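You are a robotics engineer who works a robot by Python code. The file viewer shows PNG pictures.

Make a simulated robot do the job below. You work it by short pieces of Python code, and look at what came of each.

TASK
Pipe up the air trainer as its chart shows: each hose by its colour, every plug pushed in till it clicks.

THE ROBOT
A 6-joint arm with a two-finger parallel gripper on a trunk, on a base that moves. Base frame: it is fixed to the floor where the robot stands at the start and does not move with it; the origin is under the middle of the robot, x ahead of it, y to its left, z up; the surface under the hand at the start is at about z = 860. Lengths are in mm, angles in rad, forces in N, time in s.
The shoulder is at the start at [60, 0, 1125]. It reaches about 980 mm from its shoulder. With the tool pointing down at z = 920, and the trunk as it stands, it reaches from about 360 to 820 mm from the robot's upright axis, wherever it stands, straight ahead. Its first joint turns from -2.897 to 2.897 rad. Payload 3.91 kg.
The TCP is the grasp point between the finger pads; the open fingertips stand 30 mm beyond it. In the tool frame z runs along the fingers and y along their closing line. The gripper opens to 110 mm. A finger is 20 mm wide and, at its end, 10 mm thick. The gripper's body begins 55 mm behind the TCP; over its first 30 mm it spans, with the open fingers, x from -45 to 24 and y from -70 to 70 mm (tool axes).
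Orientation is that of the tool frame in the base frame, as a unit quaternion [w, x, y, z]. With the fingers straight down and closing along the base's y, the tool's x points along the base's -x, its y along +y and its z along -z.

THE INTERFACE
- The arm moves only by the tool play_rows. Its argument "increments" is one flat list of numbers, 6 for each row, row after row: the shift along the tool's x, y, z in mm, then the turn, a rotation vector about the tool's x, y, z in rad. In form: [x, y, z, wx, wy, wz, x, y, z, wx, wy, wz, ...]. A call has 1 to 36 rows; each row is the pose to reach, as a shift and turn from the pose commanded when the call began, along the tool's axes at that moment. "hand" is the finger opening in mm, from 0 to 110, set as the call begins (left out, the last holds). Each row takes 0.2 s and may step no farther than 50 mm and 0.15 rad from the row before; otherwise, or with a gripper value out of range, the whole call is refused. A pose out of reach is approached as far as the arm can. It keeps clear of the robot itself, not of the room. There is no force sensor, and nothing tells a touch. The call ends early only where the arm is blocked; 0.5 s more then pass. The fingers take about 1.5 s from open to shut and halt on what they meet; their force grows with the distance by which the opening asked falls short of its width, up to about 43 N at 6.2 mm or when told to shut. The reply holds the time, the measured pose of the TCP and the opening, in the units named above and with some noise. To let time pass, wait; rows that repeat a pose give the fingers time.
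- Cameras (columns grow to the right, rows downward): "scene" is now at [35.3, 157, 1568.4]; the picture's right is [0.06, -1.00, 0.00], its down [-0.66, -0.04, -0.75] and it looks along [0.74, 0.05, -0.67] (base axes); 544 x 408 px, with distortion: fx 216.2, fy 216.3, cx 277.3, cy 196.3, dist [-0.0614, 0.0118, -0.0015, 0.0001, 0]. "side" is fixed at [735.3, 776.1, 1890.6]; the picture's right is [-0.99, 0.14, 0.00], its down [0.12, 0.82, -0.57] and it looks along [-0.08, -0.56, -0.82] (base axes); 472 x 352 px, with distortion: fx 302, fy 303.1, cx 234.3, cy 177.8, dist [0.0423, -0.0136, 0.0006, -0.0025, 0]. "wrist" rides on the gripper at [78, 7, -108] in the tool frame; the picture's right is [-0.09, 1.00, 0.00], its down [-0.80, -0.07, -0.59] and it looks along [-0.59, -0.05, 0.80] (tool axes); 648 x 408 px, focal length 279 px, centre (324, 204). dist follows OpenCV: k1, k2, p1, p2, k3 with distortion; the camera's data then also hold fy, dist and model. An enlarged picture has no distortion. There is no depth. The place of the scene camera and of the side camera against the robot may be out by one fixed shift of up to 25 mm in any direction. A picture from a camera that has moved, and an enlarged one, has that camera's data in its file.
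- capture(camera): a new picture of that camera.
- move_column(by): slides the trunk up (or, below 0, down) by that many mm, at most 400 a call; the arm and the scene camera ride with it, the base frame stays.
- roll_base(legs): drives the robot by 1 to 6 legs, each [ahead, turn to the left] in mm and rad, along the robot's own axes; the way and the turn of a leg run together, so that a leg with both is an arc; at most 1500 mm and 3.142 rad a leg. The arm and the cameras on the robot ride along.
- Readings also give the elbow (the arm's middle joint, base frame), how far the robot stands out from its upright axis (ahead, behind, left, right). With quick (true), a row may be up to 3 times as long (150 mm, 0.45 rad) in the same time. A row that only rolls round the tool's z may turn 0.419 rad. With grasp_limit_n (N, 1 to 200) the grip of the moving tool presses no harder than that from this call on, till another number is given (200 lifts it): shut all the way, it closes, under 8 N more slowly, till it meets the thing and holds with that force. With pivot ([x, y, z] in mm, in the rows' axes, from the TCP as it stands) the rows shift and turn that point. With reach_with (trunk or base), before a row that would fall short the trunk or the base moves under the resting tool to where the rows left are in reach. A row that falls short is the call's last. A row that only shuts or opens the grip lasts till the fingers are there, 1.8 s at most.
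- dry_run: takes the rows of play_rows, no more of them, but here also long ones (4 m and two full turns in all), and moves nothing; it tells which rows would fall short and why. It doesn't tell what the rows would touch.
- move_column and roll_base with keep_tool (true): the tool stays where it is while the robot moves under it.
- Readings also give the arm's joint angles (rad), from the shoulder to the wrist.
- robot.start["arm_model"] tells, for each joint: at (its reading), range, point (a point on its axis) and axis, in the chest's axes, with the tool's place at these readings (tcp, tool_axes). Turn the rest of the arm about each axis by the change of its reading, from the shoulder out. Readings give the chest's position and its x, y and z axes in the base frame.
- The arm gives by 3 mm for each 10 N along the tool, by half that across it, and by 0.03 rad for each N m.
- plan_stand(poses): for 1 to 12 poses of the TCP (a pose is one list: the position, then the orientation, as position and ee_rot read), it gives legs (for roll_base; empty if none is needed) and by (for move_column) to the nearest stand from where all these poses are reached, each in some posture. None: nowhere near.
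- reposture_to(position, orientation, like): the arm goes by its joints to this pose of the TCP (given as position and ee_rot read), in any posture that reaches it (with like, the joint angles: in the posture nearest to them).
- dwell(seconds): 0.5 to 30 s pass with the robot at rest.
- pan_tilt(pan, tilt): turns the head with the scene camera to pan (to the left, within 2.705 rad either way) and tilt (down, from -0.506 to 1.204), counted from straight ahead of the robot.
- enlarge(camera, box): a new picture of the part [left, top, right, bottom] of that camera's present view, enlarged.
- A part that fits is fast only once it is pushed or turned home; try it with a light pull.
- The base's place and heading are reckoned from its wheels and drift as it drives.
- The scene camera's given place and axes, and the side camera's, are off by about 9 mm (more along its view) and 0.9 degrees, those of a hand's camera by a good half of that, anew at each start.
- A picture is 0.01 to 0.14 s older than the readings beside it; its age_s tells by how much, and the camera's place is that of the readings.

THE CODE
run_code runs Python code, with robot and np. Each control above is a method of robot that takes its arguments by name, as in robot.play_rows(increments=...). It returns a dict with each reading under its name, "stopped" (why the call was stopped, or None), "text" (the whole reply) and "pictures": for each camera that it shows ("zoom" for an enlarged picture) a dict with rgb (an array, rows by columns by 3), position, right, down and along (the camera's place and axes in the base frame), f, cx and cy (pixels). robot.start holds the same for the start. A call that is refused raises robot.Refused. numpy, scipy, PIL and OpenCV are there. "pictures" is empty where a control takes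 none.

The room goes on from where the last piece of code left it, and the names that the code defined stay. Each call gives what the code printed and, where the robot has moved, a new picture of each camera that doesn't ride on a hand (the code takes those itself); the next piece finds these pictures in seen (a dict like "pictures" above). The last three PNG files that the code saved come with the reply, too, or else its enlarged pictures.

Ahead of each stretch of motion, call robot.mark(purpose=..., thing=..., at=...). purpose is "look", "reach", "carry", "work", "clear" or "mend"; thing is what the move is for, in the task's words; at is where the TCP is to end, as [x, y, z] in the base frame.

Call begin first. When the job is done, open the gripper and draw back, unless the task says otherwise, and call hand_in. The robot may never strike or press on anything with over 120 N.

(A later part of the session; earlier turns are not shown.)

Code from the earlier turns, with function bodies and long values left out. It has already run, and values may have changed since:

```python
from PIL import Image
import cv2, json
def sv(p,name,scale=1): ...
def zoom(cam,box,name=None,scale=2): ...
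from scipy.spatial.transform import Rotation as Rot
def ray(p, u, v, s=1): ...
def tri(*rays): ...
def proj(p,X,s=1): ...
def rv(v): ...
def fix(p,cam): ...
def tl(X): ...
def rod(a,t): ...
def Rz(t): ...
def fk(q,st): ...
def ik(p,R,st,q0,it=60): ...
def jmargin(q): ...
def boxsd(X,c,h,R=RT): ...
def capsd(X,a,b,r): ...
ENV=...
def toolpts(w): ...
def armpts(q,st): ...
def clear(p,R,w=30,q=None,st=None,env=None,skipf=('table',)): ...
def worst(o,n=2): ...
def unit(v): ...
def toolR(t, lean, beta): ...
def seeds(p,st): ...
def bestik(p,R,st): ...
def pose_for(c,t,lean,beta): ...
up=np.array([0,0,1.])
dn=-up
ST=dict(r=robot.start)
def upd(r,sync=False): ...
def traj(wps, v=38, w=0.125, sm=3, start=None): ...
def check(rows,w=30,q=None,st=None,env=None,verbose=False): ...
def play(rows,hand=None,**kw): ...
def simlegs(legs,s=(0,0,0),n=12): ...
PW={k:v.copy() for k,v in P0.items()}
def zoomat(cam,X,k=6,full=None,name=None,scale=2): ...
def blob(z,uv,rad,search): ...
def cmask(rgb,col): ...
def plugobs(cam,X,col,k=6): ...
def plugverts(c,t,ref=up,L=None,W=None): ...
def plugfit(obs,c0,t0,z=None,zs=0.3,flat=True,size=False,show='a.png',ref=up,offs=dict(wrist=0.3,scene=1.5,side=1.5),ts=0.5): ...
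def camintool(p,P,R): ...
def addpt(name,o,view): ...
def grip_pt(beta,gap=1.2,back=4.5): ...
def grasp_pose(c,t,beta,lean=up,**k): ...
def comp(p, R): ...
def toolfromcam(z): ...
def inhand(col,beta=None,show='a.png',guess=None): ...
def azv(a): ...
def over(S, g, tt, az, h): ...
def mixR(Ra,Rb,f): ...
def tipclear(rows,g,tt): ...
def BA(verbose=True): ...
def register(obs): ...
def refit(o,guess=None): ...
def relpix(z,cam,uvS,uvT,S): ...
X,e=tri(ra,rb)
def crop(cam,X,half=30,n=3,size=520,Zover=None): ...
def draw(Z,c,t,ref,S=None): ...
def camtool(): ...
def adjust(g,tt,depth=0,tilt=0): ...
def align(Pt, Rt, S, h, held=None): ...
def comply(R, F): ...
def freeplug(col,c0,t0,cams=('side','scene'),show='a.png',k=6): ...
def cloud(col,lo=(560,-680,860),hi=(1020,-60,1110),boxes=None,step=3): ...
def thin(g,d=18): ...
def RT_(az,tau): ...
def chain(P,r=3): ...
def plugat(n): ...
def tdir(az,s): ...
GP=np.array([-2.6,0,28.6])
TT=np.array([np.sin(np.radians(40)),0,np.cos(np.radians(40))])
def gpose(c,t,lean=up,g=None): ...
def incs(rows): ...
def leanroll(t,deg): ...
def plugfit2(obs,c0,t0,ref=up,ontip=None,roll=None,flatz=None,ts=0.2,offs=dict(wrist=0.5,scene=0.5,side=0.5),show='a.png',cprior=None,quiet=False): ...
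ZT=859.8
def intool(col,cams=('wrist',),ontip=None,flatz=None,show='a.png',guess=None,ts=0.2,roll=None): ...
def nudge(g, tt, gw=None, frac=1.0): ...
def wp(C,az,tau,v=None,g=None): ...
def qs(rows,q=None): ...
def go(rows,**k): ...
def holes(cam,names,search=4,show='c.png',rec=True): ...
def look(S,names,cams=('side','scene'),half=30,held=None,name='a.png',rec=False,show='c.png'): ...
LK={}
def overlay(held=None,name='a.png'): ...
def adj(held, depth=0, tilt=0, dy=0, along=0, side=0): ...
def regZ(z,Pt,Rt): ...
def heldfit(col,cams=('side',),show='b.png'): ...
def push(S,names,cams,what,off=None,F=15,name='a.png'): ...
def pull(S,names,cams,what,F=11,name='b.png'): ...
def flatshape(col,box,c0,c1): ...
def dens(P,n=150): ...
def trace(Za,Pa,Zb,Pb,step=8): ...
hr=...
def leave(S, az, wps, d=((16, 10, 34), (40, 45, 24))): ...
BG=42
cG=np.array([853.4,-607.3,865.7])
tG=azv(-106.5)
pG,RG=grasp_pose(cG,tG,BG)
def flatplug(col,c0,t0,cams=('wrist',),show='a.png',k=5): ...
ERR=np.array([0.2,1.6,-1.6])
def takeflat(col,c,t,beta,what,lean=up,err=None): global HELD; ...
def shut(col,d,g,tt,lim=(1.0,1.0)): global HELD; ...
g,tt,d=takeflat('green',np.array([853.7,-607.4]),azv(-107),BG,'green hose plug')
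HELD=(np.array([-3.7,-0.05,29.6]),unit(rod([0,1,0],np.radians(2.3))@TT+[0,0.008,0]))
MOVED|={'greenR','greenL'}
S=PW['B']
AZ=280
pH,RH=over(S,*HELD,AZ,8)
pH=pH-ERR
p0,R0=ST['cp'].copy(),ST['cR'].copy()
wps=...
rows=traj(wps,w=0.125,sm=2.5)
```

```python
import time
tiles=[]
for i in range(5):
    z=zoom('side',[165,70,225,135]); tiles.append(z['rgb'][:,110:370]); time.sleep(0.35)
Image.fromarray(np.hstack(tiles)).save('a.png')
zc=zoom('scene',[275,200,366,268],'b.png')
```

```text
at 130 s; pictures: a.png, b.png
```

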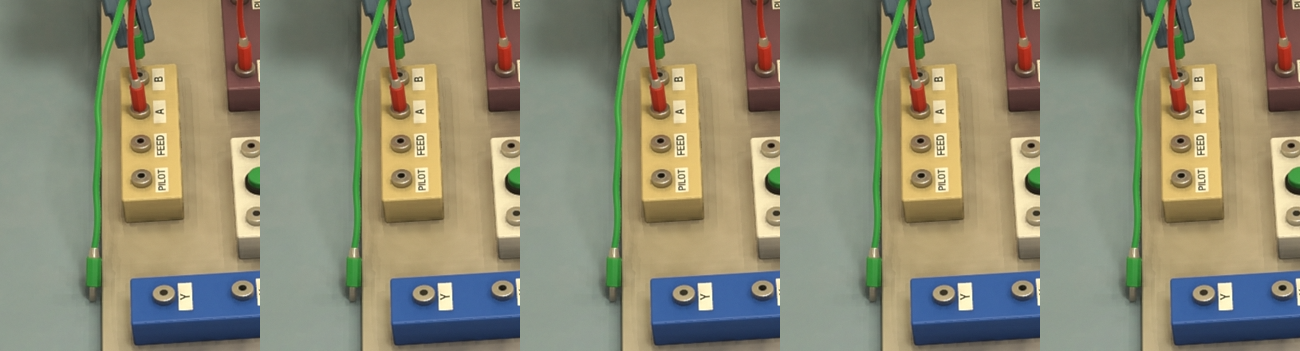

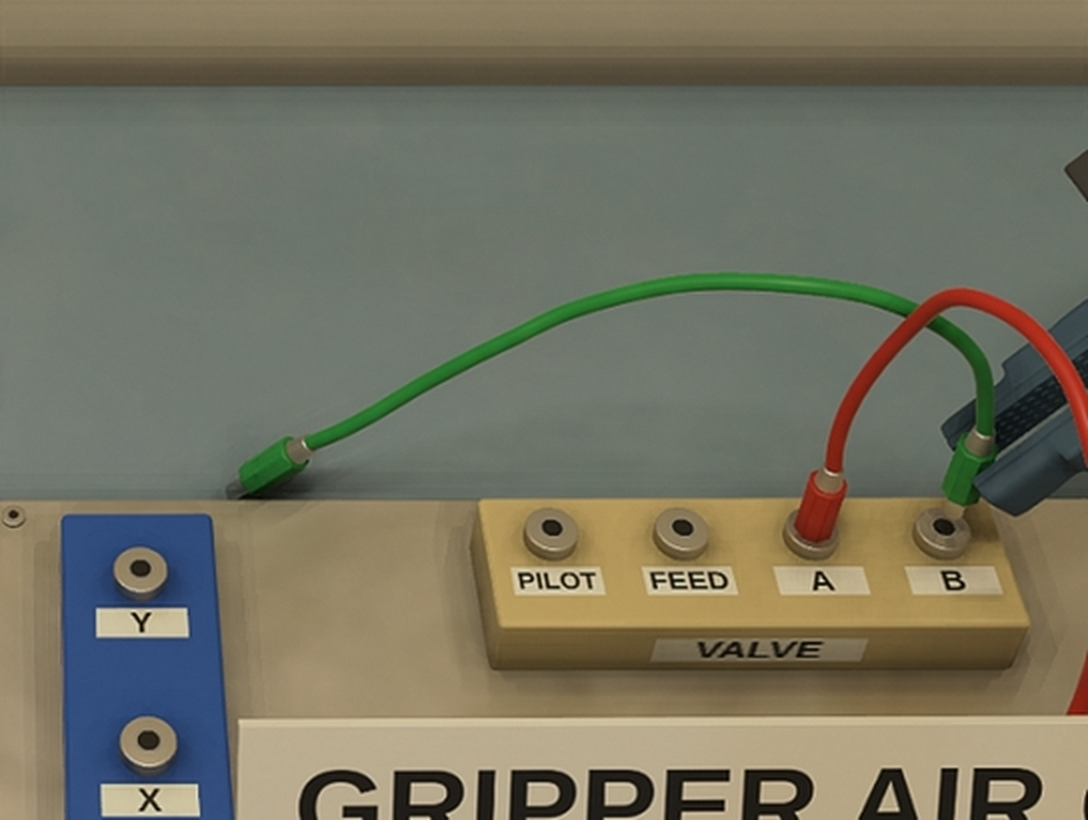

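```python
def ringpose(S):
    pass
h=push(S,[],('side','scene'),'green hose plug into valve B',off=(-1.3,-0.2))
```

```text
t 131.8 pos [ 730.1 -451.9  935.2] err [-0.4 -0.   3. ] rot err deg [0.16, -0.12, -0.22] grip 10.8 q [0.42, 1.06, 1.4, 0.55, 1.28, -2.64]
no holes; command used
tip - socket [  1.1   1.3 -17. ] axis [-0.008, -0.001, -1.0]
at 132 s; pictures: scene, side, a.png
```

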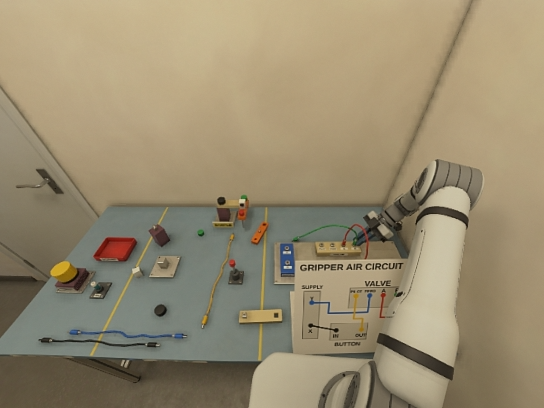

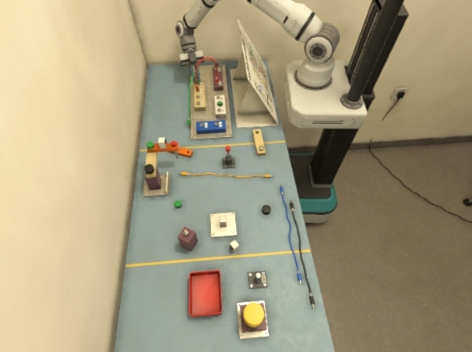

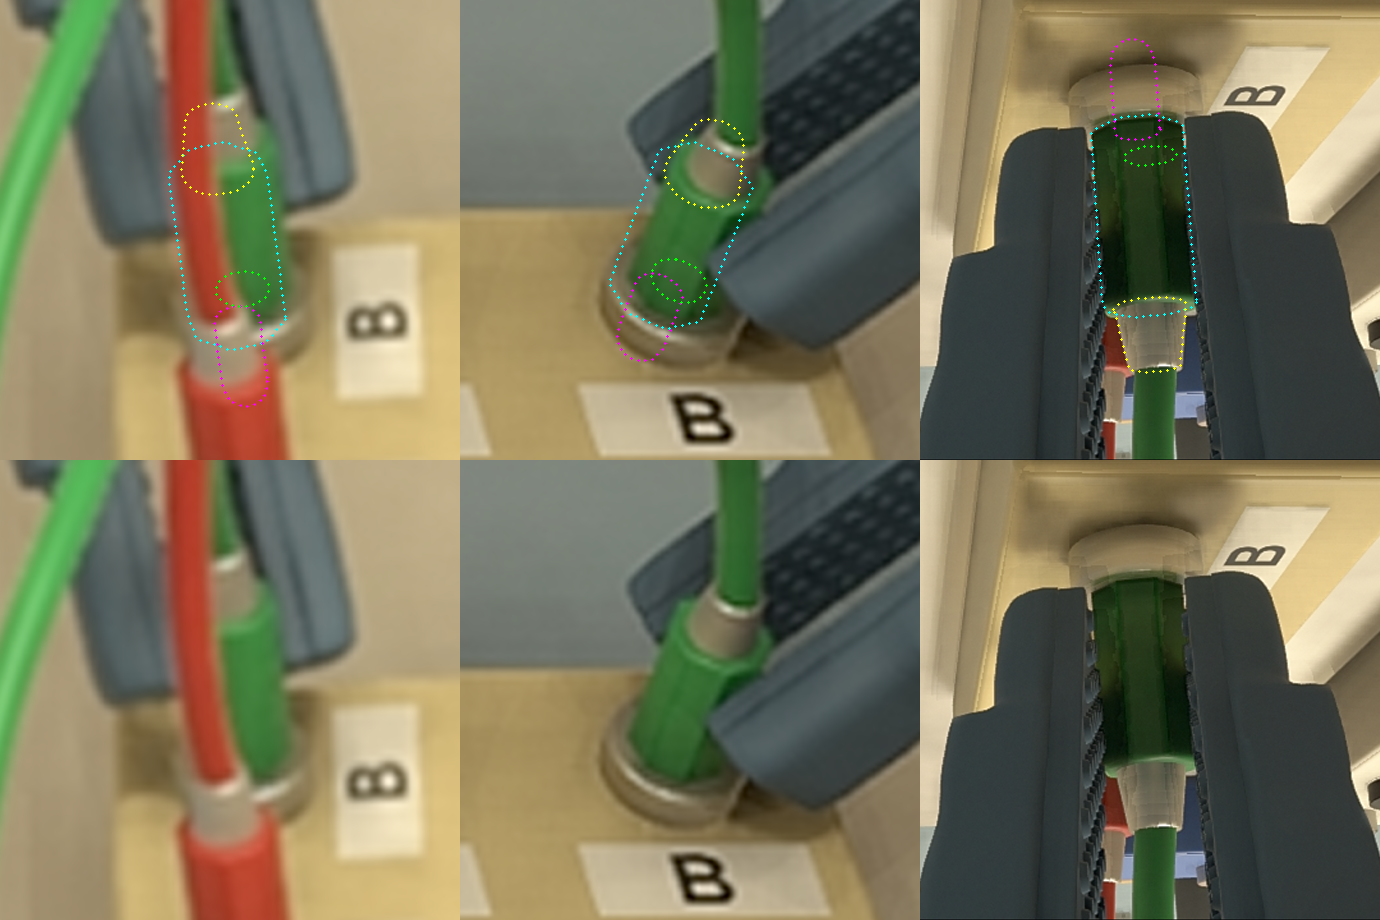

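```python
def seatlook(S,cams,half=28,size=400):
    g,tt=HELD; Rt=ST['R']; Pt=S+[0,0,-13.7]-Rt@(g+25*tt); Xc=S+[0,0,12]
    CS=[crop(c,Xc,half,size=size,n=2) for c in cams]+[crop('wrist',Xc,half,size=size,Zover=(Pt,Rt))]; out=[]
    an=np.linspace(0,2*np.pi,40)[:,None]; circ=np.cos(an)*[1,0,0]+np.sin(an)*[0,1,0]
    for Z in CS:
        im=draw(Z,S+[0,0,11.3],dn,Rt[:,0])
        for u,v in proj(Z,S+[0,0,-0.6]+9*circ): cv2.circle(im,(int(round(u)),int(round(v))),1,(0,255,0),-1)
        out.append(im)
    print('tool z read %.1f, seated would be %.1f'%(ST['p'][2],Pt[2])); return np.hstack(out),ST['p'][2]-Pt[2]
def press(S,cams,what,off=None,F=15):
    Pt,Rt=LK['Pt'],LK['Rt']; g,tt=HELD; e=Pt+Rt@(g+25*tt)-S
    if off is not None: e[:2]=off
    R1=ST['cR'].copy(); top=ST['cp']-[e[0],e[1],max(0,e[2]-0.8)]; seat=ST['cp']-[e[0],e[1],e[2]+13.6]
    robot.mark(purpose='work',thing=what,at=seat.round().tolist())
    rows=traj([(top,R1,3.5),(seat,R1,4),(seat+comply(R1,F),R1,2.5)],sm=1); play(rows); LK['neutral']=seat
    im,dz=seatlook(S,cams); LK['im']=im; Image.fromarray(im).save('a.png'); return dz
def tug(S,cams,what,F=11):
    R1=ST['cR'].copy(); p=LK['neutral']-comply(R1,F)
    robot.mark(purpose='work',thing=what+', light pull',at=p.round().tolist())
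    play(traj([(p,R1,3)],sm=1)); im,dz=seatlook(S,cams); Image.fromarray(np.vstack([LK['im'],im])).save('a.png'); return dz
LK['im'],dz=seatlook(S,('side','scene'))
tug(S,('side','scene'),'green hose plug in valve B')
zs=zoom('side',[165,70,235,135],'b.png'); zc=zoom('scene',[275,200,366,268],'c.png')
```

```text
tool z read 935.2, seated would be 933.8
t 132.8 pos [ 730.3 -451.8  935.3] err [-0.6  2.  -2.9] rot err deg [-0.04, 0.2, -0.18] grip 10.8 q [0.42, 1.05, 1.4, 0.54, 1.28, -2.63]
tool z read 935.3, seated would be 933.9
at 133 s; pictures: scene, side, a.png, b.png, c.png
```

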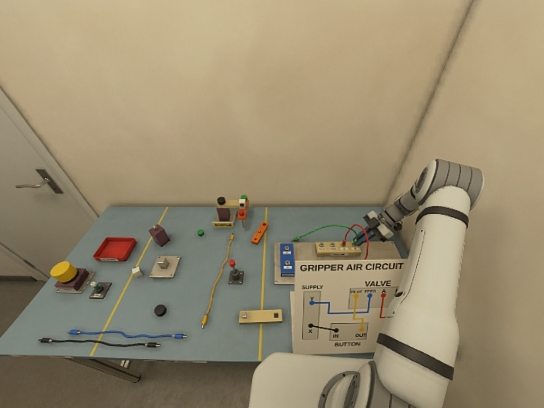

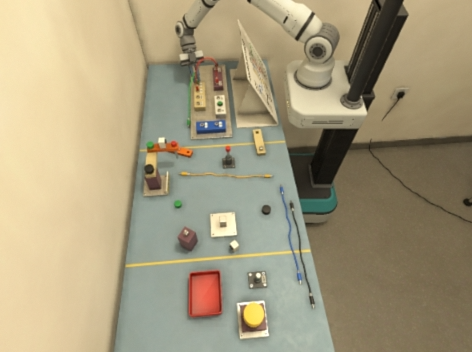

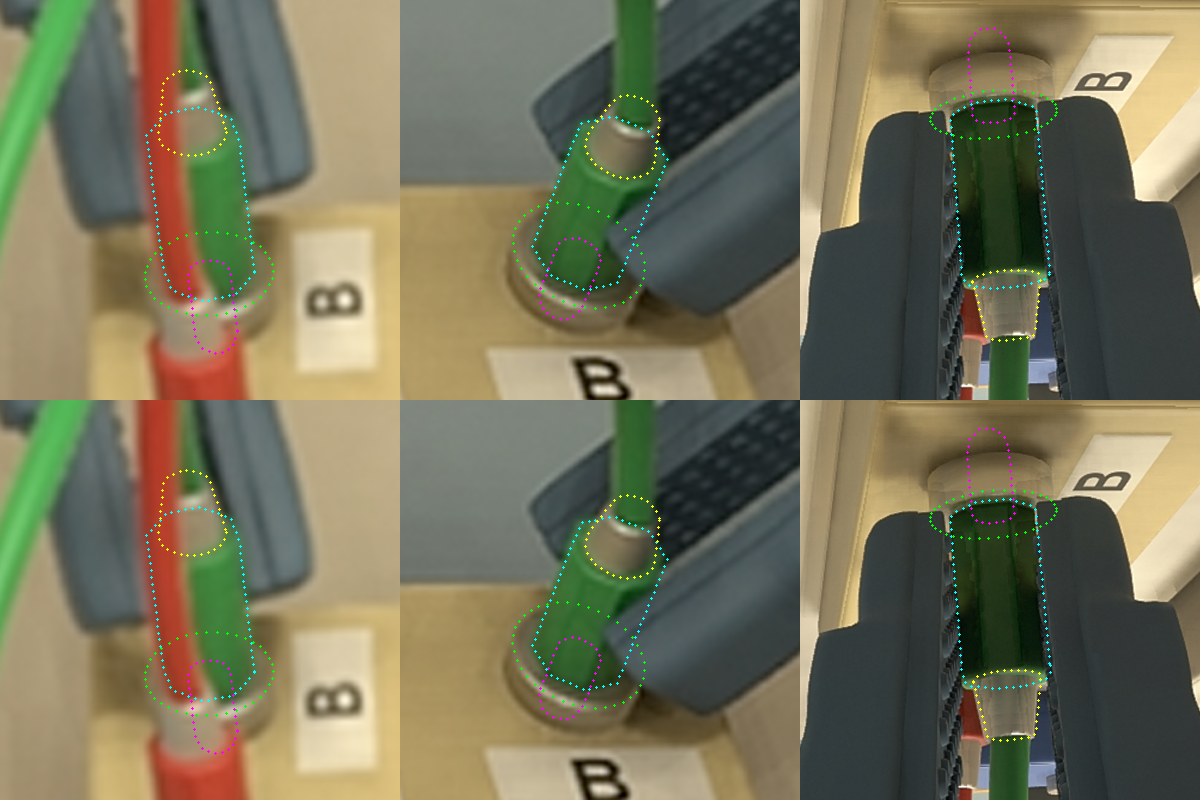

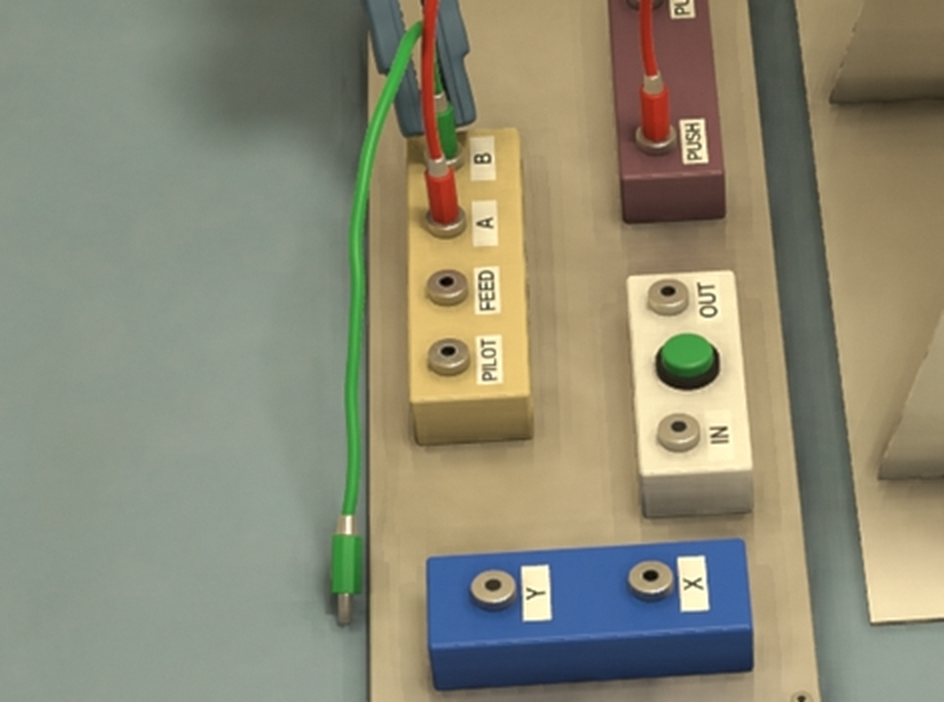

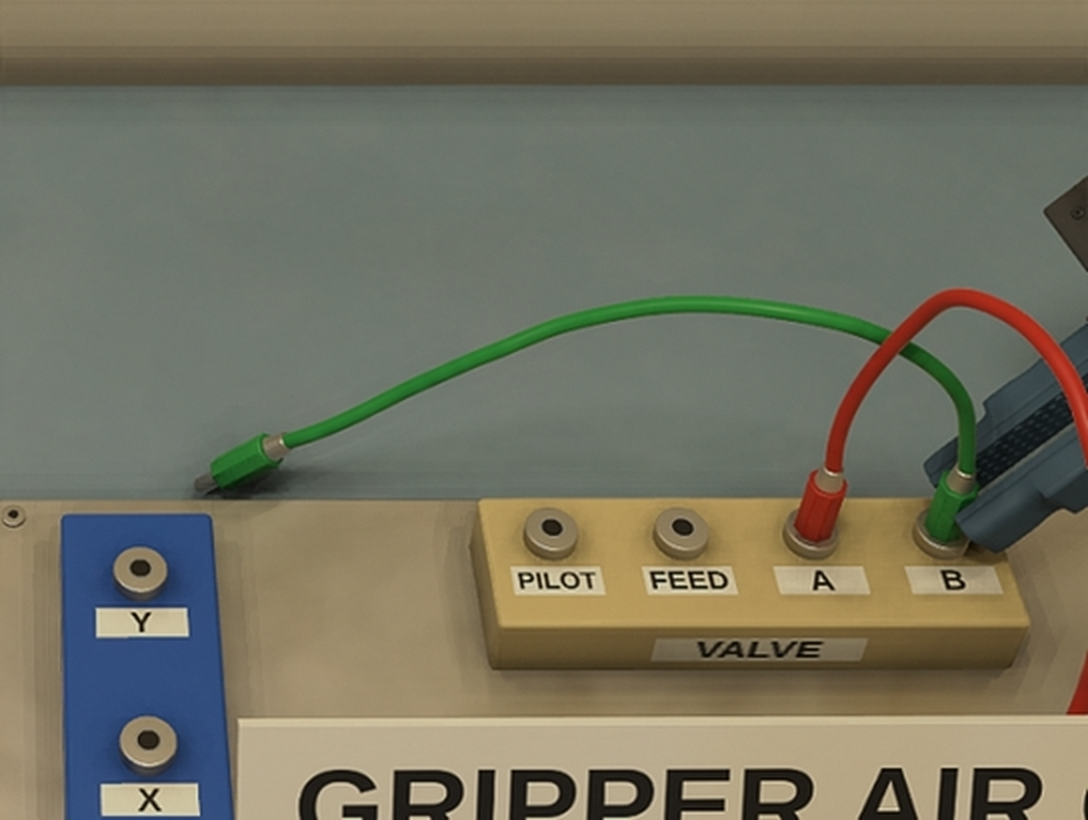

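```python
ZS=fix(zs,'side');ZC=fix(zc,'scene')
c0,e=tri(ray(ZS,346,564,2),ray(ZC,245,461,2)); print(c0,e)
po=[plugobs(cam,c0,'green') for cam in('scene','side')]
cF,tF=plugfit2(po,c0,tdir(82,32),ontip=ZT,show='a.png',ts=0.3)
hg=trace(ZS,[(347,515),(353,460),(352,400),(355,330),(356,260),(362,195),(378,120),(400,60),(420,25),(436,40),(441,92)],ZC,[(288,441),(340,421),(420,382),(500,347),(570,321),(690,304),(800,314),(880,335),(940,372),(966,415),(965,470)])
print(hg.round().tolist())
```

```text
[ 786.  -201.9  878.7] [0.2, 0.2]
c [ 785.7 -201.7  878.6] az 77 slope 47 roll 17 tipz 859.4 cost 3.0 offs [ 0.1  0.3 -0.2  0.1]
[[783.0, -216.0, 893.0], [779.0, -224.0, 902.0], [777.0, -233.0, 910.0], [776.0, -242.0, 919.0], [774.0, -251.0, 928.0], [772.0, -259.0, 937.0], [770.0, -268.0, 946.0], [768.0, -276.0, 954.0], [767.0, -287.0, 962.0], [765.0, -295.0, 970.0], [762.0, -305.0, 977.0], [758.0, -316.0, 984.0], [754.0, -328.0, 990.0], [750.0, -339.0, 994.0], [745.0, -351.0, 998.0], [740.0, -363.0, 1000.0], [736.0, -375.0, 999.0], [735.0, -389.0, 993.0], [729.0, -400.0, 991.0], [726.0, -412.0, 979.0], [722.0, -421.0, 964.0], [719.0, -424.0, 945.0]]
at 133 s; pictures: a.png
```

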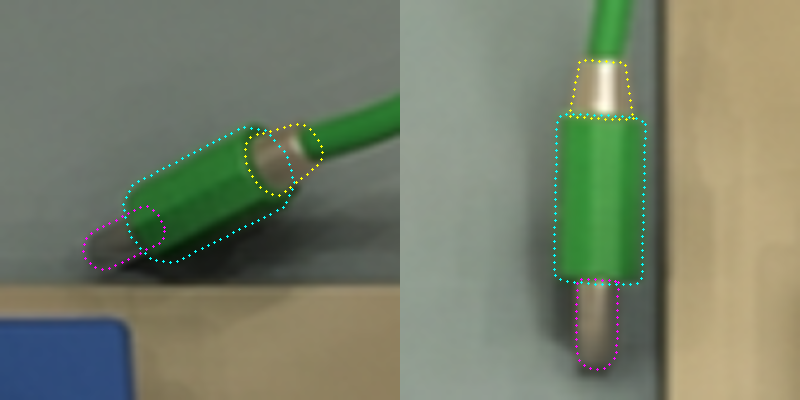

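```python
NS=16; HL=296.; SL=HL/NS
def rodpts(Rs,p0): return np.vstack([p0,p0+np.cumsum(Rs[:,:,2]*SL,0)])
def rodgrad(Rs,p0,R0,end,par):
    kt,wg,mp=par; K=np.array([1,1,kt])/SL
    full=np.concatenate([[R0],Rs]+([[end[1]]] if end else [])); th=Rot.from_matrix(np.einsum('nji,njk->nik',full[:-1],full[1:])).as_rotvec()
    wj=np.ones(len(th)); wj[0]=2
    if end: wj[-1]=2
    mid=full[:-1]@Rot.from_rotvec(th/2).as_matrix(); m=np.einsum('nij,nj->ni',mid,th*K*wj[:,None]); P=rodpts(Rs,p0)
    F=np.zeros((NS,3)); F[:,2]=-wg*SL*(NS-0.5-np.arange(NS))
    if end: F+=2e-3*(end[0]-P[-1])
    else:
        m=np.vstack([m,np.zeros(3)]); tipz=P[-1,2]+42*Rs[-1,2,2]-3; Fc=max(0,ZT-tipz)*2e-4; F[:,2]+=Fc-mp; m[-1]=np.cross(Rs[-1,:,2],[0,0,42*Fc-20*mp])
    return (m[:-1]-m[1:]-np.cross(Rs[:,:,2]*SL,F)).ravel()
def rodsolve(Rs,p0,R0,end,par,it=25):
    for k in range(it):
        g=rodgrad(Rs,p0,R0,end,par)
        if np.abs(g).max()<2e-6: break
        H=np.zeros((3*NS,3*NS))
        for j in range(3*NS):
            R2=Rs.copy(); R2[j//3]=rod(np.eye(3)[j%3],1e-5)@Rs[j//3]; H[:,j]=(rodgrad(R2,p0,R0,end,par)-g)/1e-5
        w_,V=np.linalg.eigh((H+H.T)/2); d=-V@((V.T@g)/np.maximum(np.abs(w_),3e-4)); d*=min(1,0.25/np.abs(d).max()); Rs=Rot.from_rotvec(d.reshape(-1,3)).as_matrix()@Rs
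    return Rs
def rodinit(az,ang=140): return np.array([rod(azv(az+90),np.radians(ang)*min(1,((i+.5)/NS*1.6))**0.7) for i in range(NS)])
for wg,mp in[(2e-7,3e-5),(2e-7,6e-5),(4e-7,6e-5),(4e-7,1e-4)]:
    Rs=rodsolve(rodinit(77),PW['B']+[0,0,31],np.eye(3),None,(0.8,wg,mp),40); P=rodpts(Rs,PW['B']+[0,0,31])
    print(wg,mp,'top',P[:,2].max().round(),'end',P[-1],'slope',np.degrees(np.arcsin(-Rs[-1,2,2])).round())
```

```text
2e-07 3e-05 top 1013.0 end [ 779.8 -194.1  958.6] slope 31.0
2e-07 6e-05 top 997.0 end [ 776.3 -209.6  899.7] slope 58.0
4e-07 6e-05 top 980.0 end [ 774.1 -218.8  853.3] slope 55.0
4e-07 0.0001 top 992.0 end [ 777.7 -203.1  890.4] slope 42.0
at 133 s; pictures: none, as the robot has not moved
```

```python
def rodcarry(S,az0,Rtool0,held,rows,par):
    p0=S+[0,0,31]; Rs=rodsolve(rodinit(az0),p0,np.eye(3),None,par,40); g,tt=held
    t=Rtool0@tt; Re=rv(np.cross(Rs[-1,:,2],t))@Rs[-1]; rel=Rtool0.T@Re; out=[]
    for p,R in rows:
        Rs=rodsolve(Rs,p0,np.eye(3),(p+R@(g-20*tt),R@rel),par,8); out.append(rodpts(Rs,p0))
    t=Rs[:,:,2]; kap=np.arccos(np.clip((t[1:]*t[:-1]).sum(1),-1,1))/SL
    return out,1/kap.max()
HR=(np.array([-3.1,-0.1,28.6]),TT); Hs=HELD; HELD=HR
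p0,R0=gpose(np.array([908,-242,879.]),tdir(36,48),leanroll(tdir(36,48),25)); pe,Re=over(PW['PUSH'],*HR,283,-13.7)
rr=traj([(p0+[-8,-2,35],R0),wp([835,-240,962],110,3),wp([745,-250,968],185,-2),wp([665,-315,972],250,16),(pe,Re)],w=0.25,v=60,sm=1,start=(p0,R0))
e=unit(PW['PUSH']-PW['A'])
for kt in(0.3,0.8):
    out,rm=rodcarry(PW['A'],38,R0,HR,rr,(kt,3e-7,6e-5)); print('red kt',kt,((out[-1]-PW['A'])@np.cross(up,e)).round().tolist(),out[-1][:,2].max().round(),round(rm))
p0,R0=gpose(cF,tF,leanroll(tF,-17)); pe,Re=over(PW['PULL'],*HR,-5,-13.7)
rr=traj([(p0+[5,-2,35],R0),wp([870,-330,960],45,10),wp([850,-470,965],15,25),wp([740,-545,965],0,38),(pe+[0,0,25],Re),(pe,Re)],w=0.2,v=40,sm=1,start=(p0,R0))
import matplotlib; matplotlib.use('Agg'); import matplotlib.pyplot as plt
fig,ax=plt.subplots(1,3,figsize=(14,5))
for kt in(0.3,0.8):
    out,rm=rodcarry(PW['B'],77,R0,HR,rr,(kt,3e-7,6e-5)); print('green kt',kt,'min radius',round(rm)); P=out[-1]
    for a,(i,j) in zip(ax,[(0,1),(0,2),(1,2)]): a.plot(P[:,i],P[:,j],'-o',label=str(kt)); a.set_aspect('equal')
T=toolpts(12); X=T[:,:3]@Re.T+pe
for a,(i,j) in zip(ax,[(0,1),(0,2),(1,2)]): a.plot(hr[:,i],hr[:,j],'r'); a.plot(X[:,i],X[:,j],'k.')
plt.savefig('a.png',dpi=80); HELD=Hs
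```

```text
red kt 0.3 [0.0, 1.0, 2.0, 4.0, 5.0, 7.0, 9.0, 10.0, 9.0, 6.0, 3.0, 2.0, 4.0, 5.0, 4.0, 2.0, 1.0] 1054.0 46
red kt 0.8 [0.0, 4.0, 11.0, 19.0, 28.0, 35.0, 40.0, 41.0, 38.0, 31.0, 23.0, 15.0, 8.0, 3.0, 0.0, -1.0, -0.0] 1047.0 41
Traceback (most recent call last):
  File "code63", line 17, in <module>
    import matplotlib; matplotlib.use('Agg'); import matplotlib.pyplot as plt
    ^^^^^^^^^^^^^^^^^
ModuleNotFoundError: No module named 'matplotlib'
at 133 s; pictures: none, as the robot has not moved
```

```python
for kt in(0.3,0.8):
    out,rm=rodcarry(PW['B'],77,R0,HR,rr,(kt,3e-7,6e-5)); print('green kt',kt,'min radius',round(rm),out[-1][::2].round().tolist())
HELD=Hs
a=crop('scene',PW['A']+[0,-22,15],45,n=4,size=700); b=crop('side',PW['A']+[0,0,15],30,n=4,size=700)
Image.fromarray(np.hstack([a['rgb'],b['rgb']])).save('a.png')
CB0=a
```

```text
green kt 0.3 min radius 61 [[726.0, -429.0, 934.0], [723.0, -430.0, 971.0], [715.0, -437.0, 1006.0], [698.0, -454.0, 1034.0], [675.0, -481.0, 1045.0], [651.0, -507.0, 1034.0], [634.0, -524.0, 1006.0], [626.0, -531.0, 971.0], [623.0, -532.0, 934.0]]
green kt 0.8 min radius 59 [[726.0, -429.0, 934.0], [722.0, -429.0, 971.0], [712.0, -434.0, 1006.0], [696.0, -451.0, 1034.0], [674.0, -478.0, 1044.0], [651.0, -504.0, 1033.0], [634.0, -523.0, 1006.0], [626.0, -530.0, 971.0], [624.0, -531.0, 934.0]]
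at 133 s; pictures: a.png
```

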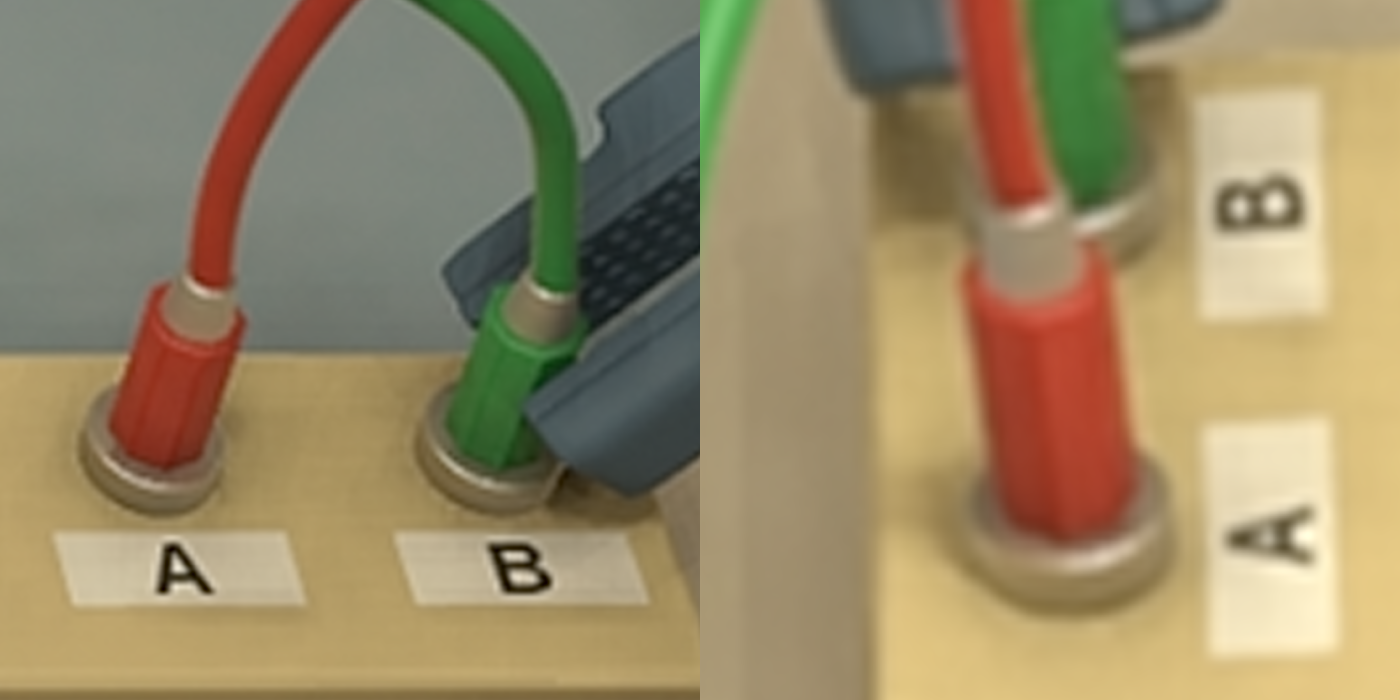

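```python
ENV['pB']=plugat('B'); ENV['hgreen']=chain(np.vstack([hg[1::2],[PW['B']+[0,0,32]]]))
pG,RG=gpose(cF,tF,leanroll(tF,-15)); pre=pG-36*RG[:,2]-ERR
print(worst(clear(pG,RG,26,bestik(pG,RG,ST['st']),ST['st']),5))
rows=traj(leave(S,280,[(np.array([790,-455,1035.]),RT_(225,5)),(np.array([825,-340,1050.]),RT_(160,0)),(np.array([810,-215,1000.]),RT_(88,0)),(pre,RG,22)],d=((18,12,37),(40,48,26))),w=0.14,sm=2)
q=check(rows,26); q=check(rows[4:],26,q=qs(rows[:4])[-1])
```

```text
[('plate', 11), ('supply', 13), ('hgreen', 17), ('valve', 72), ('table', 92)]
rows 35 joint margin 0.37 max dq 0.20 q end [-0.18, 0.9, 1.55, 0.14, 0.85, 1.93] [('pB', (6, 1)), ('valve', (8, 1)), ('hgreen', (12, 0)), ('wallR', (22, 3))]
rows 31 joint margin 0.42 max dq 0.20 q end [-0.18, 0.9, 1.55, 0.14, 0.85, 1.93] [('hgreen', (21, 30)), ('wallR', (22, 0)), ('pB', (24, 0)), ('supply', (27, 30))]
at 133 s; pictures: none, as the robot has not moved
```

```python
robot.mark(purpose='reach',thing='green hose free plug',at=pG.round().tolist())
r=go(rows,hand=26)
def slant(col,c0,t0,cams=('wrist','side','scene'),n=2,show='a.png'):
    Cs=[];Ts=[]
    for i in range(n):
        po=[plugobs(cam,c0,col,4 if cam=='wrist' else 6) for cam in cams]
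        c,t=plugfit2(po,c0,t0,ontip=ZT,offs=dict(wrist=0.5,side=0.7,scene=0.7),show=show); Cs.append(c);Ts.append(t)
    return np.mean(Cs,0),unit(np.mean(Ts,0))
c,t=slant('green',cF,tF,('wrist','side'))
w=robot.capture(camera='wrist')['pictures']['wrist']; sv(w,'b.png',1.5)
```

```text
t 140.7 pos [ 797.7 -204.2  943.8] err [ 1.5  3.1 -0. ] rot err deg [-0.0, 0.04, 0.01] grip 25.9 q [-0.18, 0.9, 1.55, 0.14, 0.85, 1.93]
c [ 785.7 -201.7  878.1] az 77 slope 45 roll -17 tipz 859.6 cost 4.9 offs [-0.   0.1 -0.2  0.2]
c [ 785.7 -201.7  878.2] az 77 slope 45 roll -17 tipz 859.7 cost 4.6 offs [-0.   0.1 -0.2  0.2]
at 141 s; pictures: scene, side, a.png, b.png
```

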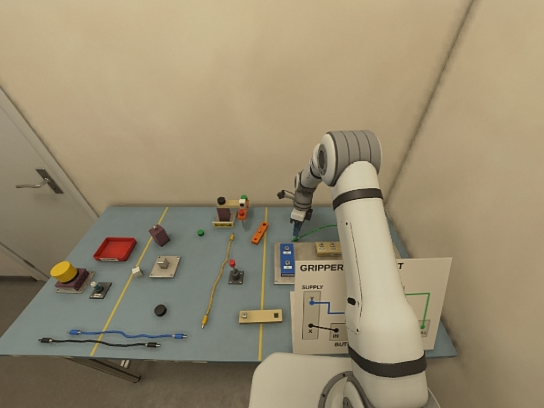

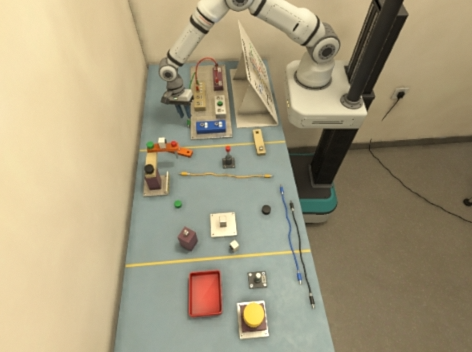

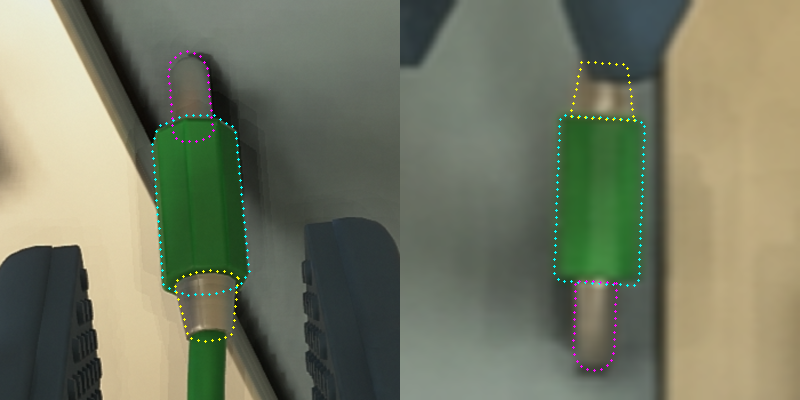

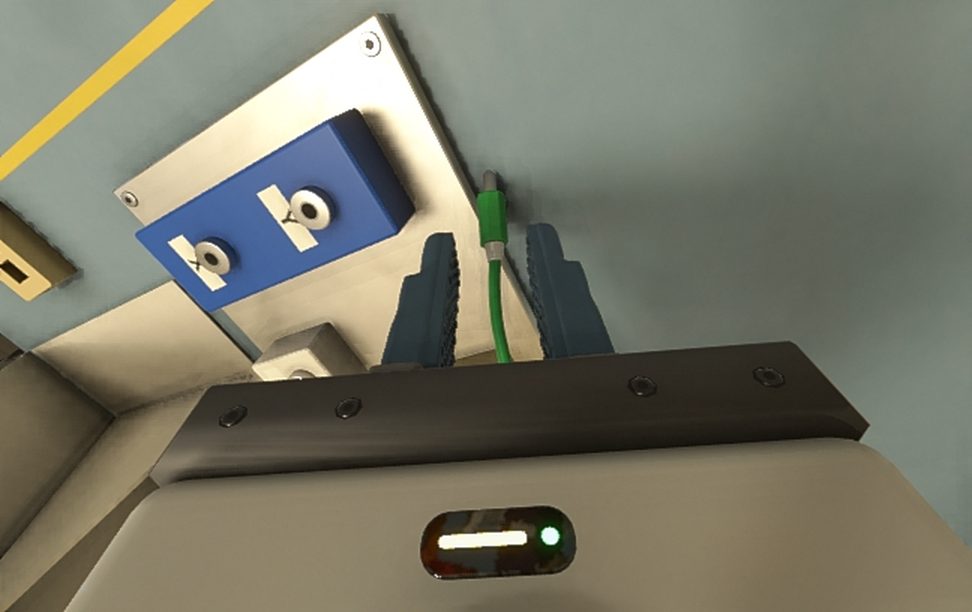

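```python
def takeslant(col,c,t,roll,what,ontip=None,w=26):
    pG,RG=gpose(c,t,leanroll(t,roll)); pc=pG-ERR
    rows=traj([(pc-12*RG[:,2],RG,16),(pc,RG,9)],sm=1.5,w=0.1); check(rows,w)
    robot.mark(purpose='reach',thing=what,at=pG.round().tolist()); play(rows)
    g,tt=intool(col,ontip=ontip or ZT); print('plug - wanted (tool)',g-GP); return g,tt
def shut2(col,g,tt,ontip=None):
    global HELD
    d=g-GP; d=d if np.linalg.norm(d)>1.3 else d*0
    R=ST['cR'].copy(); play([(ST['cp']+R@d,R)]*3,hand=0)
    g2,t2=intool(col,ontip=ontip or ZT,roll=0,guess=(g-d,tt),show='b.png'); HELD=(np.array([g[0]-d[0],0,g[2]-d[2]]),unit([tt[0],0.008,tt[2]])); return g2,t2
g,tt=takeslant('green',c,t,-21,'green hose free plug')
if np.linalg.norm(g-GP)<3: g2,t2=shut2('green',g,tt)
```

```text
rows 5 joint margin 1.03 max dq 0.04 q end [-0.16, 0.98, 1.51, 0.23, 0.87, 1.92] [('plate', (13, 4)), ('hgreen', (15, 2)), ('supply', (15, 4)), ('valve', (70, 4))]
t 142.1 pos [ 793.3 -204.2  907.6] err [0.9 1.7 0.1] rot err deg [0.21, 0.03, 0.11] grip 25.9 q [-0.16, 0.98, 1.5, 0.23, 0.87, 1.92]
in tool: centre [-2.9  0.6 30.7] beta 43.8 side 0.2 world [ 785.1 -202.4  877.1]
plug - wanted (tool) [-0.3  0.6  2.1]
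t 142.7 pos [ 791.5 -204.5  904.3] err [-0.8  1.6 -1. ] rot err deg [0.21, 0.03, 0.11] grip 11.1 q [-0.16, 0.99, 1.51, 0.23, 0.86, 1.92]
in tool: centre [-2.9 -0.2 30.5] beta 50.4 side 1.3 world [ 783.  -204.4  874.8]
at 143 s; pictures: scene, side, a.png, b.png
```

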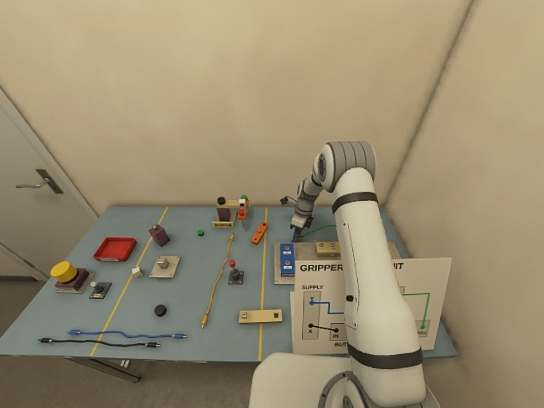

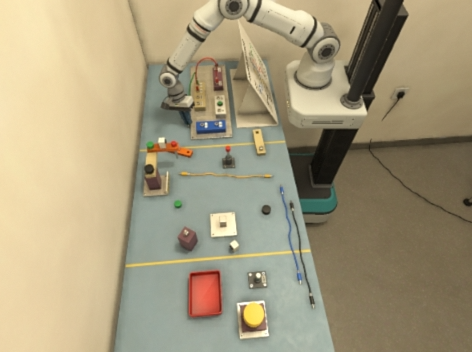

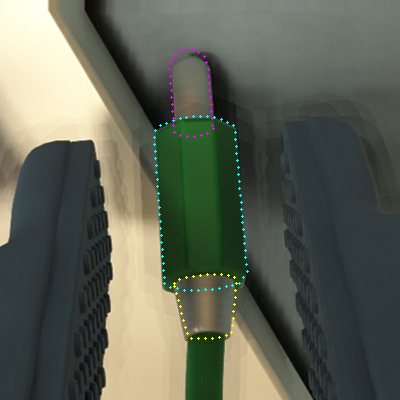

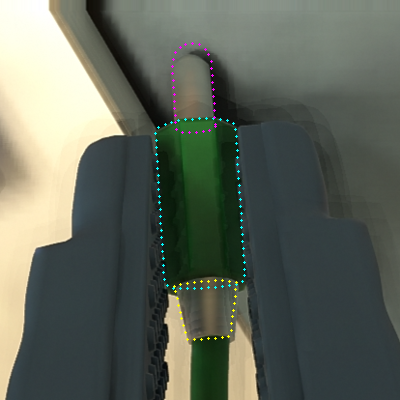

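```python
print(ST['cR'].T@(c-(ST['cp']+ERR)),np.degrees(np.arctan2(*(ST['cR'].T@t)[[0,2]])))
HELD=(np.array([-1.8,0,28.4]),unit(rod([0,1,0],np.radians(1))@TT+[0,0.008,0]))
ENV.pop('hgreen',None); S=PW['PULL']; AZ=-10
pH,RH=over(S,*HELD,AZ,9); pH=pH-ERR
p0,R0=ST['cp'].copy(),ST['cR'].copy()
wps=[(p0+[10,-3,35],R0,22),wp([855,-320,955],42,5),wp([830,-470,960],15,12),wp([730,-555,960],-3,30),wp([640,-538,955],-10,39),(pH+[0,0,8],RH,18),(pH,RH,8)]
rows=traj(wps,w=0.125,v=34,sm=2.5); q=check(rows,12); print(tipclear(rows[3:],*HELD)); print(qs(rows)[:,3:].round(2).T.tolist())
```

```text
[-2.3 -0.6 26.5] 40.0
rows 21 joint margin 0.09 max dq 0.11 q end [0.37, 1.01, 1.4, -0.22, 1.42, 2.91] [('plate', (14, 0)), ('supply', (23, 0)), ('cyl', (29, 20)), ('wallB', (31, 9))]
{'cyl': 11}
[[0.23, 0.22, 0.19, 0.14, 0.06, -0.02, -0.07, -0.09, -0.1, -0.11, -0.12, -0.14, -0.16, -0.18, -0.2, -0.21, -0.21, -0.22, -0.22, -0.22, -0.22], [0.87, 0.9, 0.92, 0.92, 0.92, 0.93, 0.95, 0.99, 1.03, 1.08, 1.14, 1.22, 1.3, 1.38, 1.43, 1.45, 1.45, 1.44, 1.43, 1.42, 1.42], [1.92, 1.93, 1.97, 2.05, 2.17, 2.28, 2.37, 2.44, 2.5, 2.56, 2.61, 2.66, 2.71, 2.76, 2.8, 2.84, 2.87, 2.9, 2.91, 2.91, 2.91]]
at 143 s; pictures: none, as the robot has not moved
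```

```python
HELD=(np.array([-1.8,0,27.7]),unit(rod([0,1,0],np.radians(0.5))@TT+[0,0.008,0])); AZ=-7
pH,RH=over(S,*HELD,AZ,9); pH=pH-ERR
wps=[(p0+[10,-3,35],R0,22),wp([855,-320,955],42,5),wp([830,-470,960],15,12),wp([730,-555,960],-1,30),wp([640,-538,955],-7,39),(pH+[0,0,8],RH,18),(pH,RH,8)]
rows=traj(wps,w=0.125,v=32,sm=2.5)
robot.mark(purpose='carry',thing='green hose plug to cylinder PULL',at=pH.round().tolist())
r=go(rows)
zs=zoom('side',[160,35,250,120],'b.png')
a=crop('scene',PW['B']+[-20,-20,50],100,n=1,size=700); b=crop('scene',PW['A']+[0,-22,15],45,n=3,size=700); Image.fromarray(np.hstack([a['rgb'],b['rgb']])).save('c.png')
Pt,Rt=look(S,['PULL'],cams=('side',),rec=True,show=None)
```

```text
t 147.6 pos [ 642.3 -534.   956.6] err [ 0.1  1.4 -2. ] rot err deg [-0.08, -0.18, 0.18] grip 11.0 q [0.36, 1.0, 1.43, -0.25, 1.38, 2.89]
PULL off [-0.3  0.6] dia [3.6 7. ] exp [3.7 7. ] ok
registered tool [ 641.5 -534.2  956.1] cmd [ 642.2 -535.4  958.6] read [ 642.3 -534.   956.6] cost 0.2
tip - socket [-0.7 -0.4  8. ] axis [0.004, -0.008, -1.0]
at 148 s; pictures: scene, side, b.png, c.png, a.png
```

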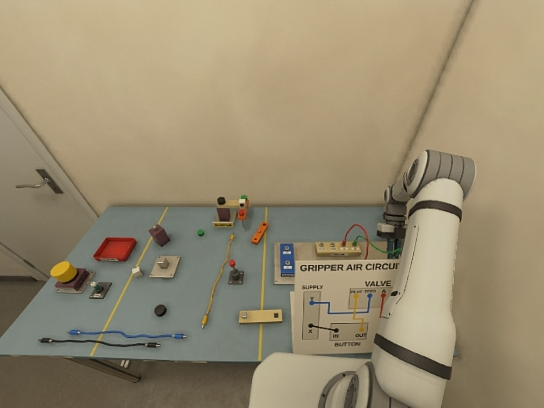

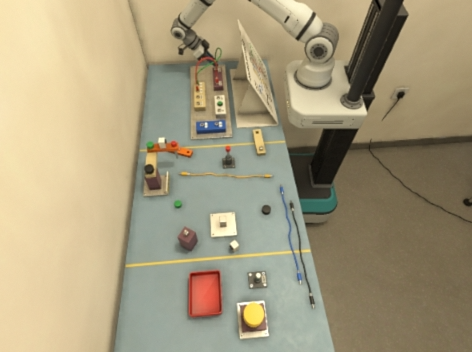

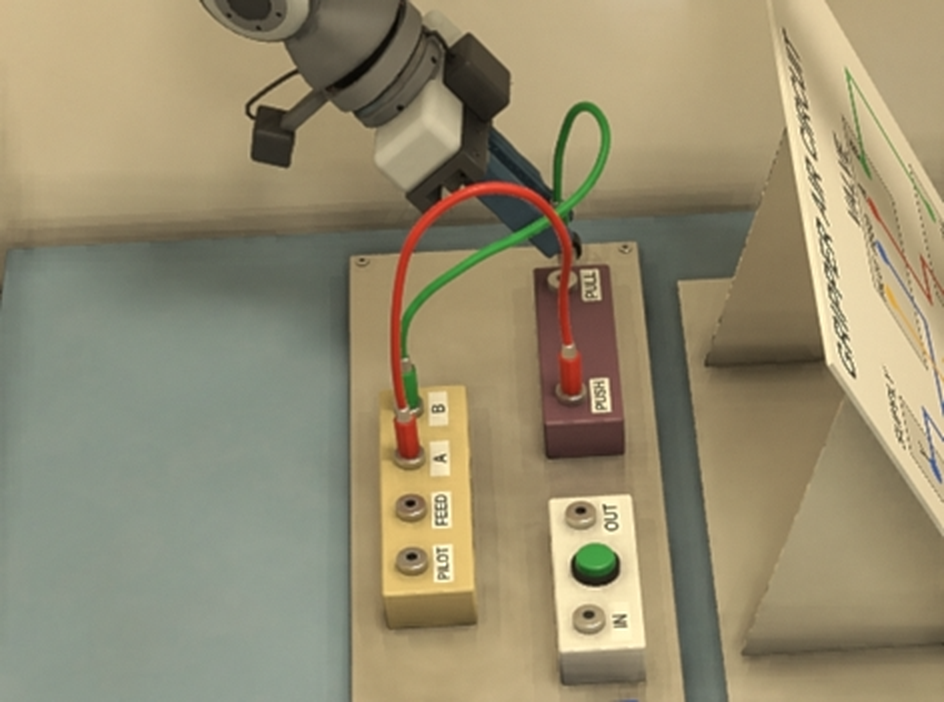

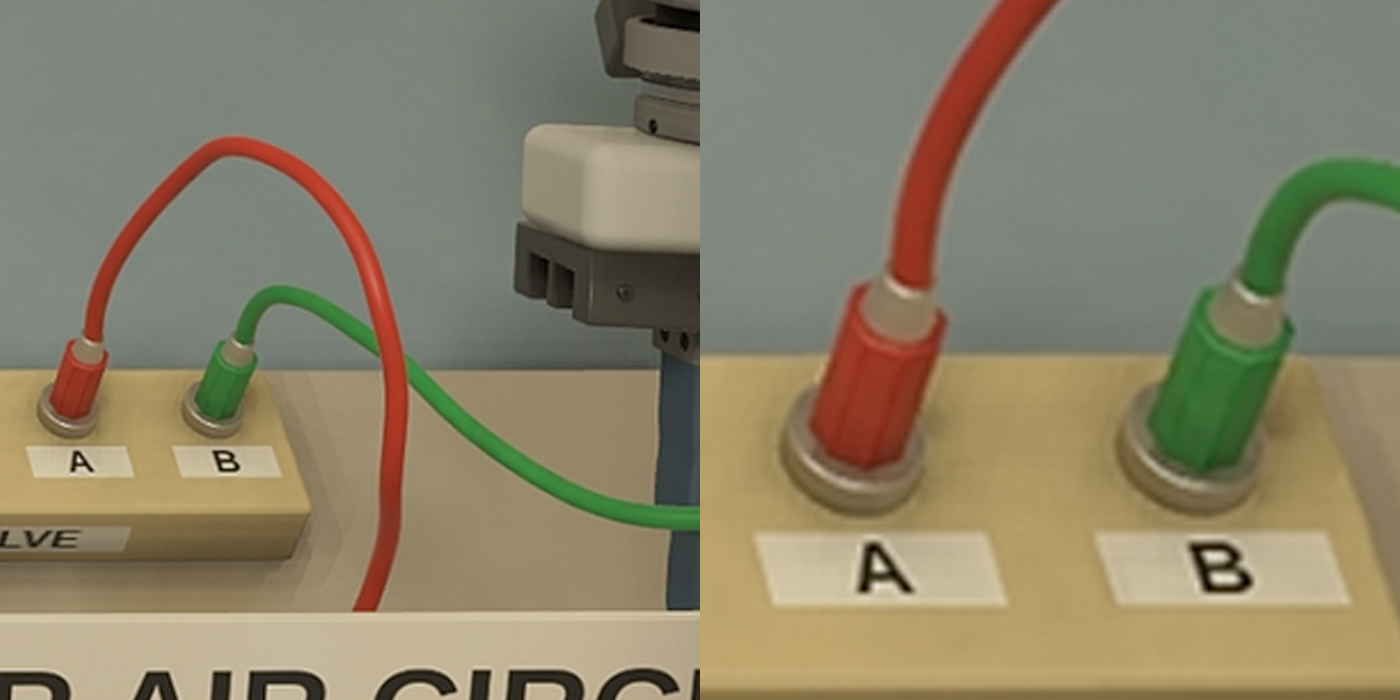

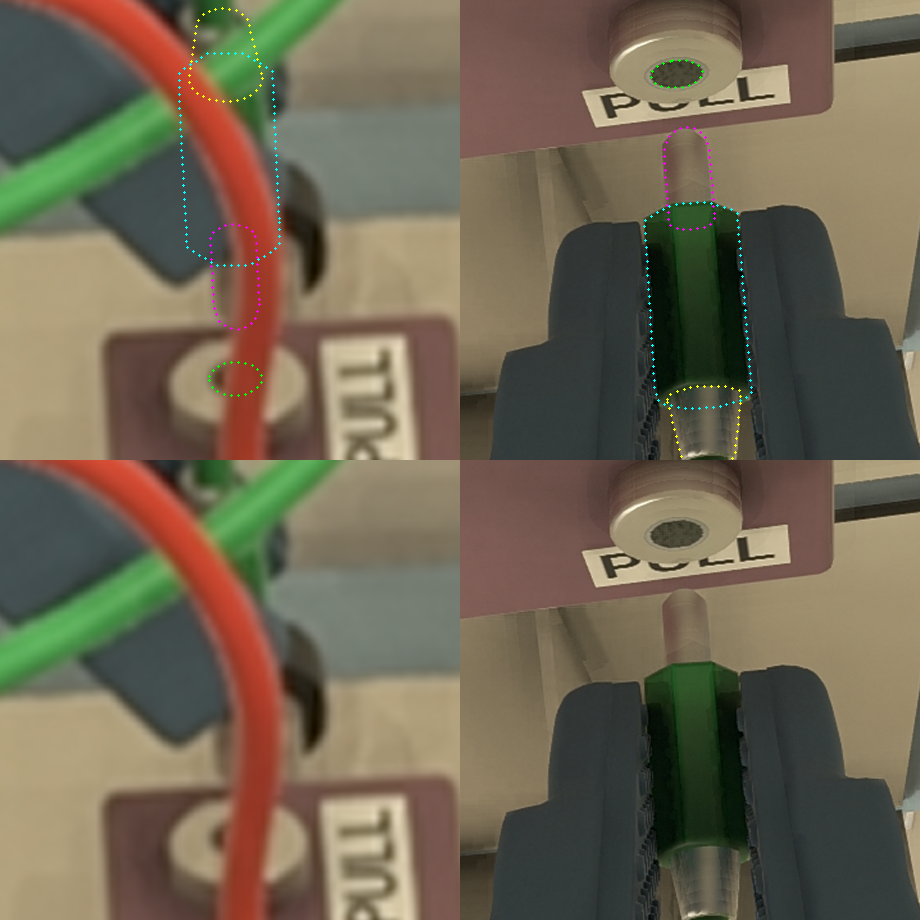

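```python
HELD=adj(HELD,-0.7,0,0.05,0); overlay(name='b.png')
dz=press(S,('side',),'green hose plug into cylinder PULL')
if dz<2.5: tug(S,('side',),'green hose plug in cylinder PULL')
```

```text
tip - socket [-1.3 -0.4  7.6] axis [0.004, -0.008, -1.0]
t 149.6 pos [ 641.7 -533.   937. ] err [-0.7  1.9  3.2] rot err deg [-0.07, 0.08, 0.18] grip 11.0 q [0.35, 1.04, 1.41, -0.25, 1.37, 2.9]
tool z read 937.0, seated would be 934.6
t 150.5 pos [ 641.5 -533.   936.9] err [-2.8  2.1 -3.1] rot err deg [-0.01, -0.07, 0.04] grip 11.0 q [0.35, 1.04, 1.42, -0.25, 1.36, 2.9]
tool z read 936.9, seated would be 934.6
at 151 s; pictures: scene, side, b.png, a.png
```

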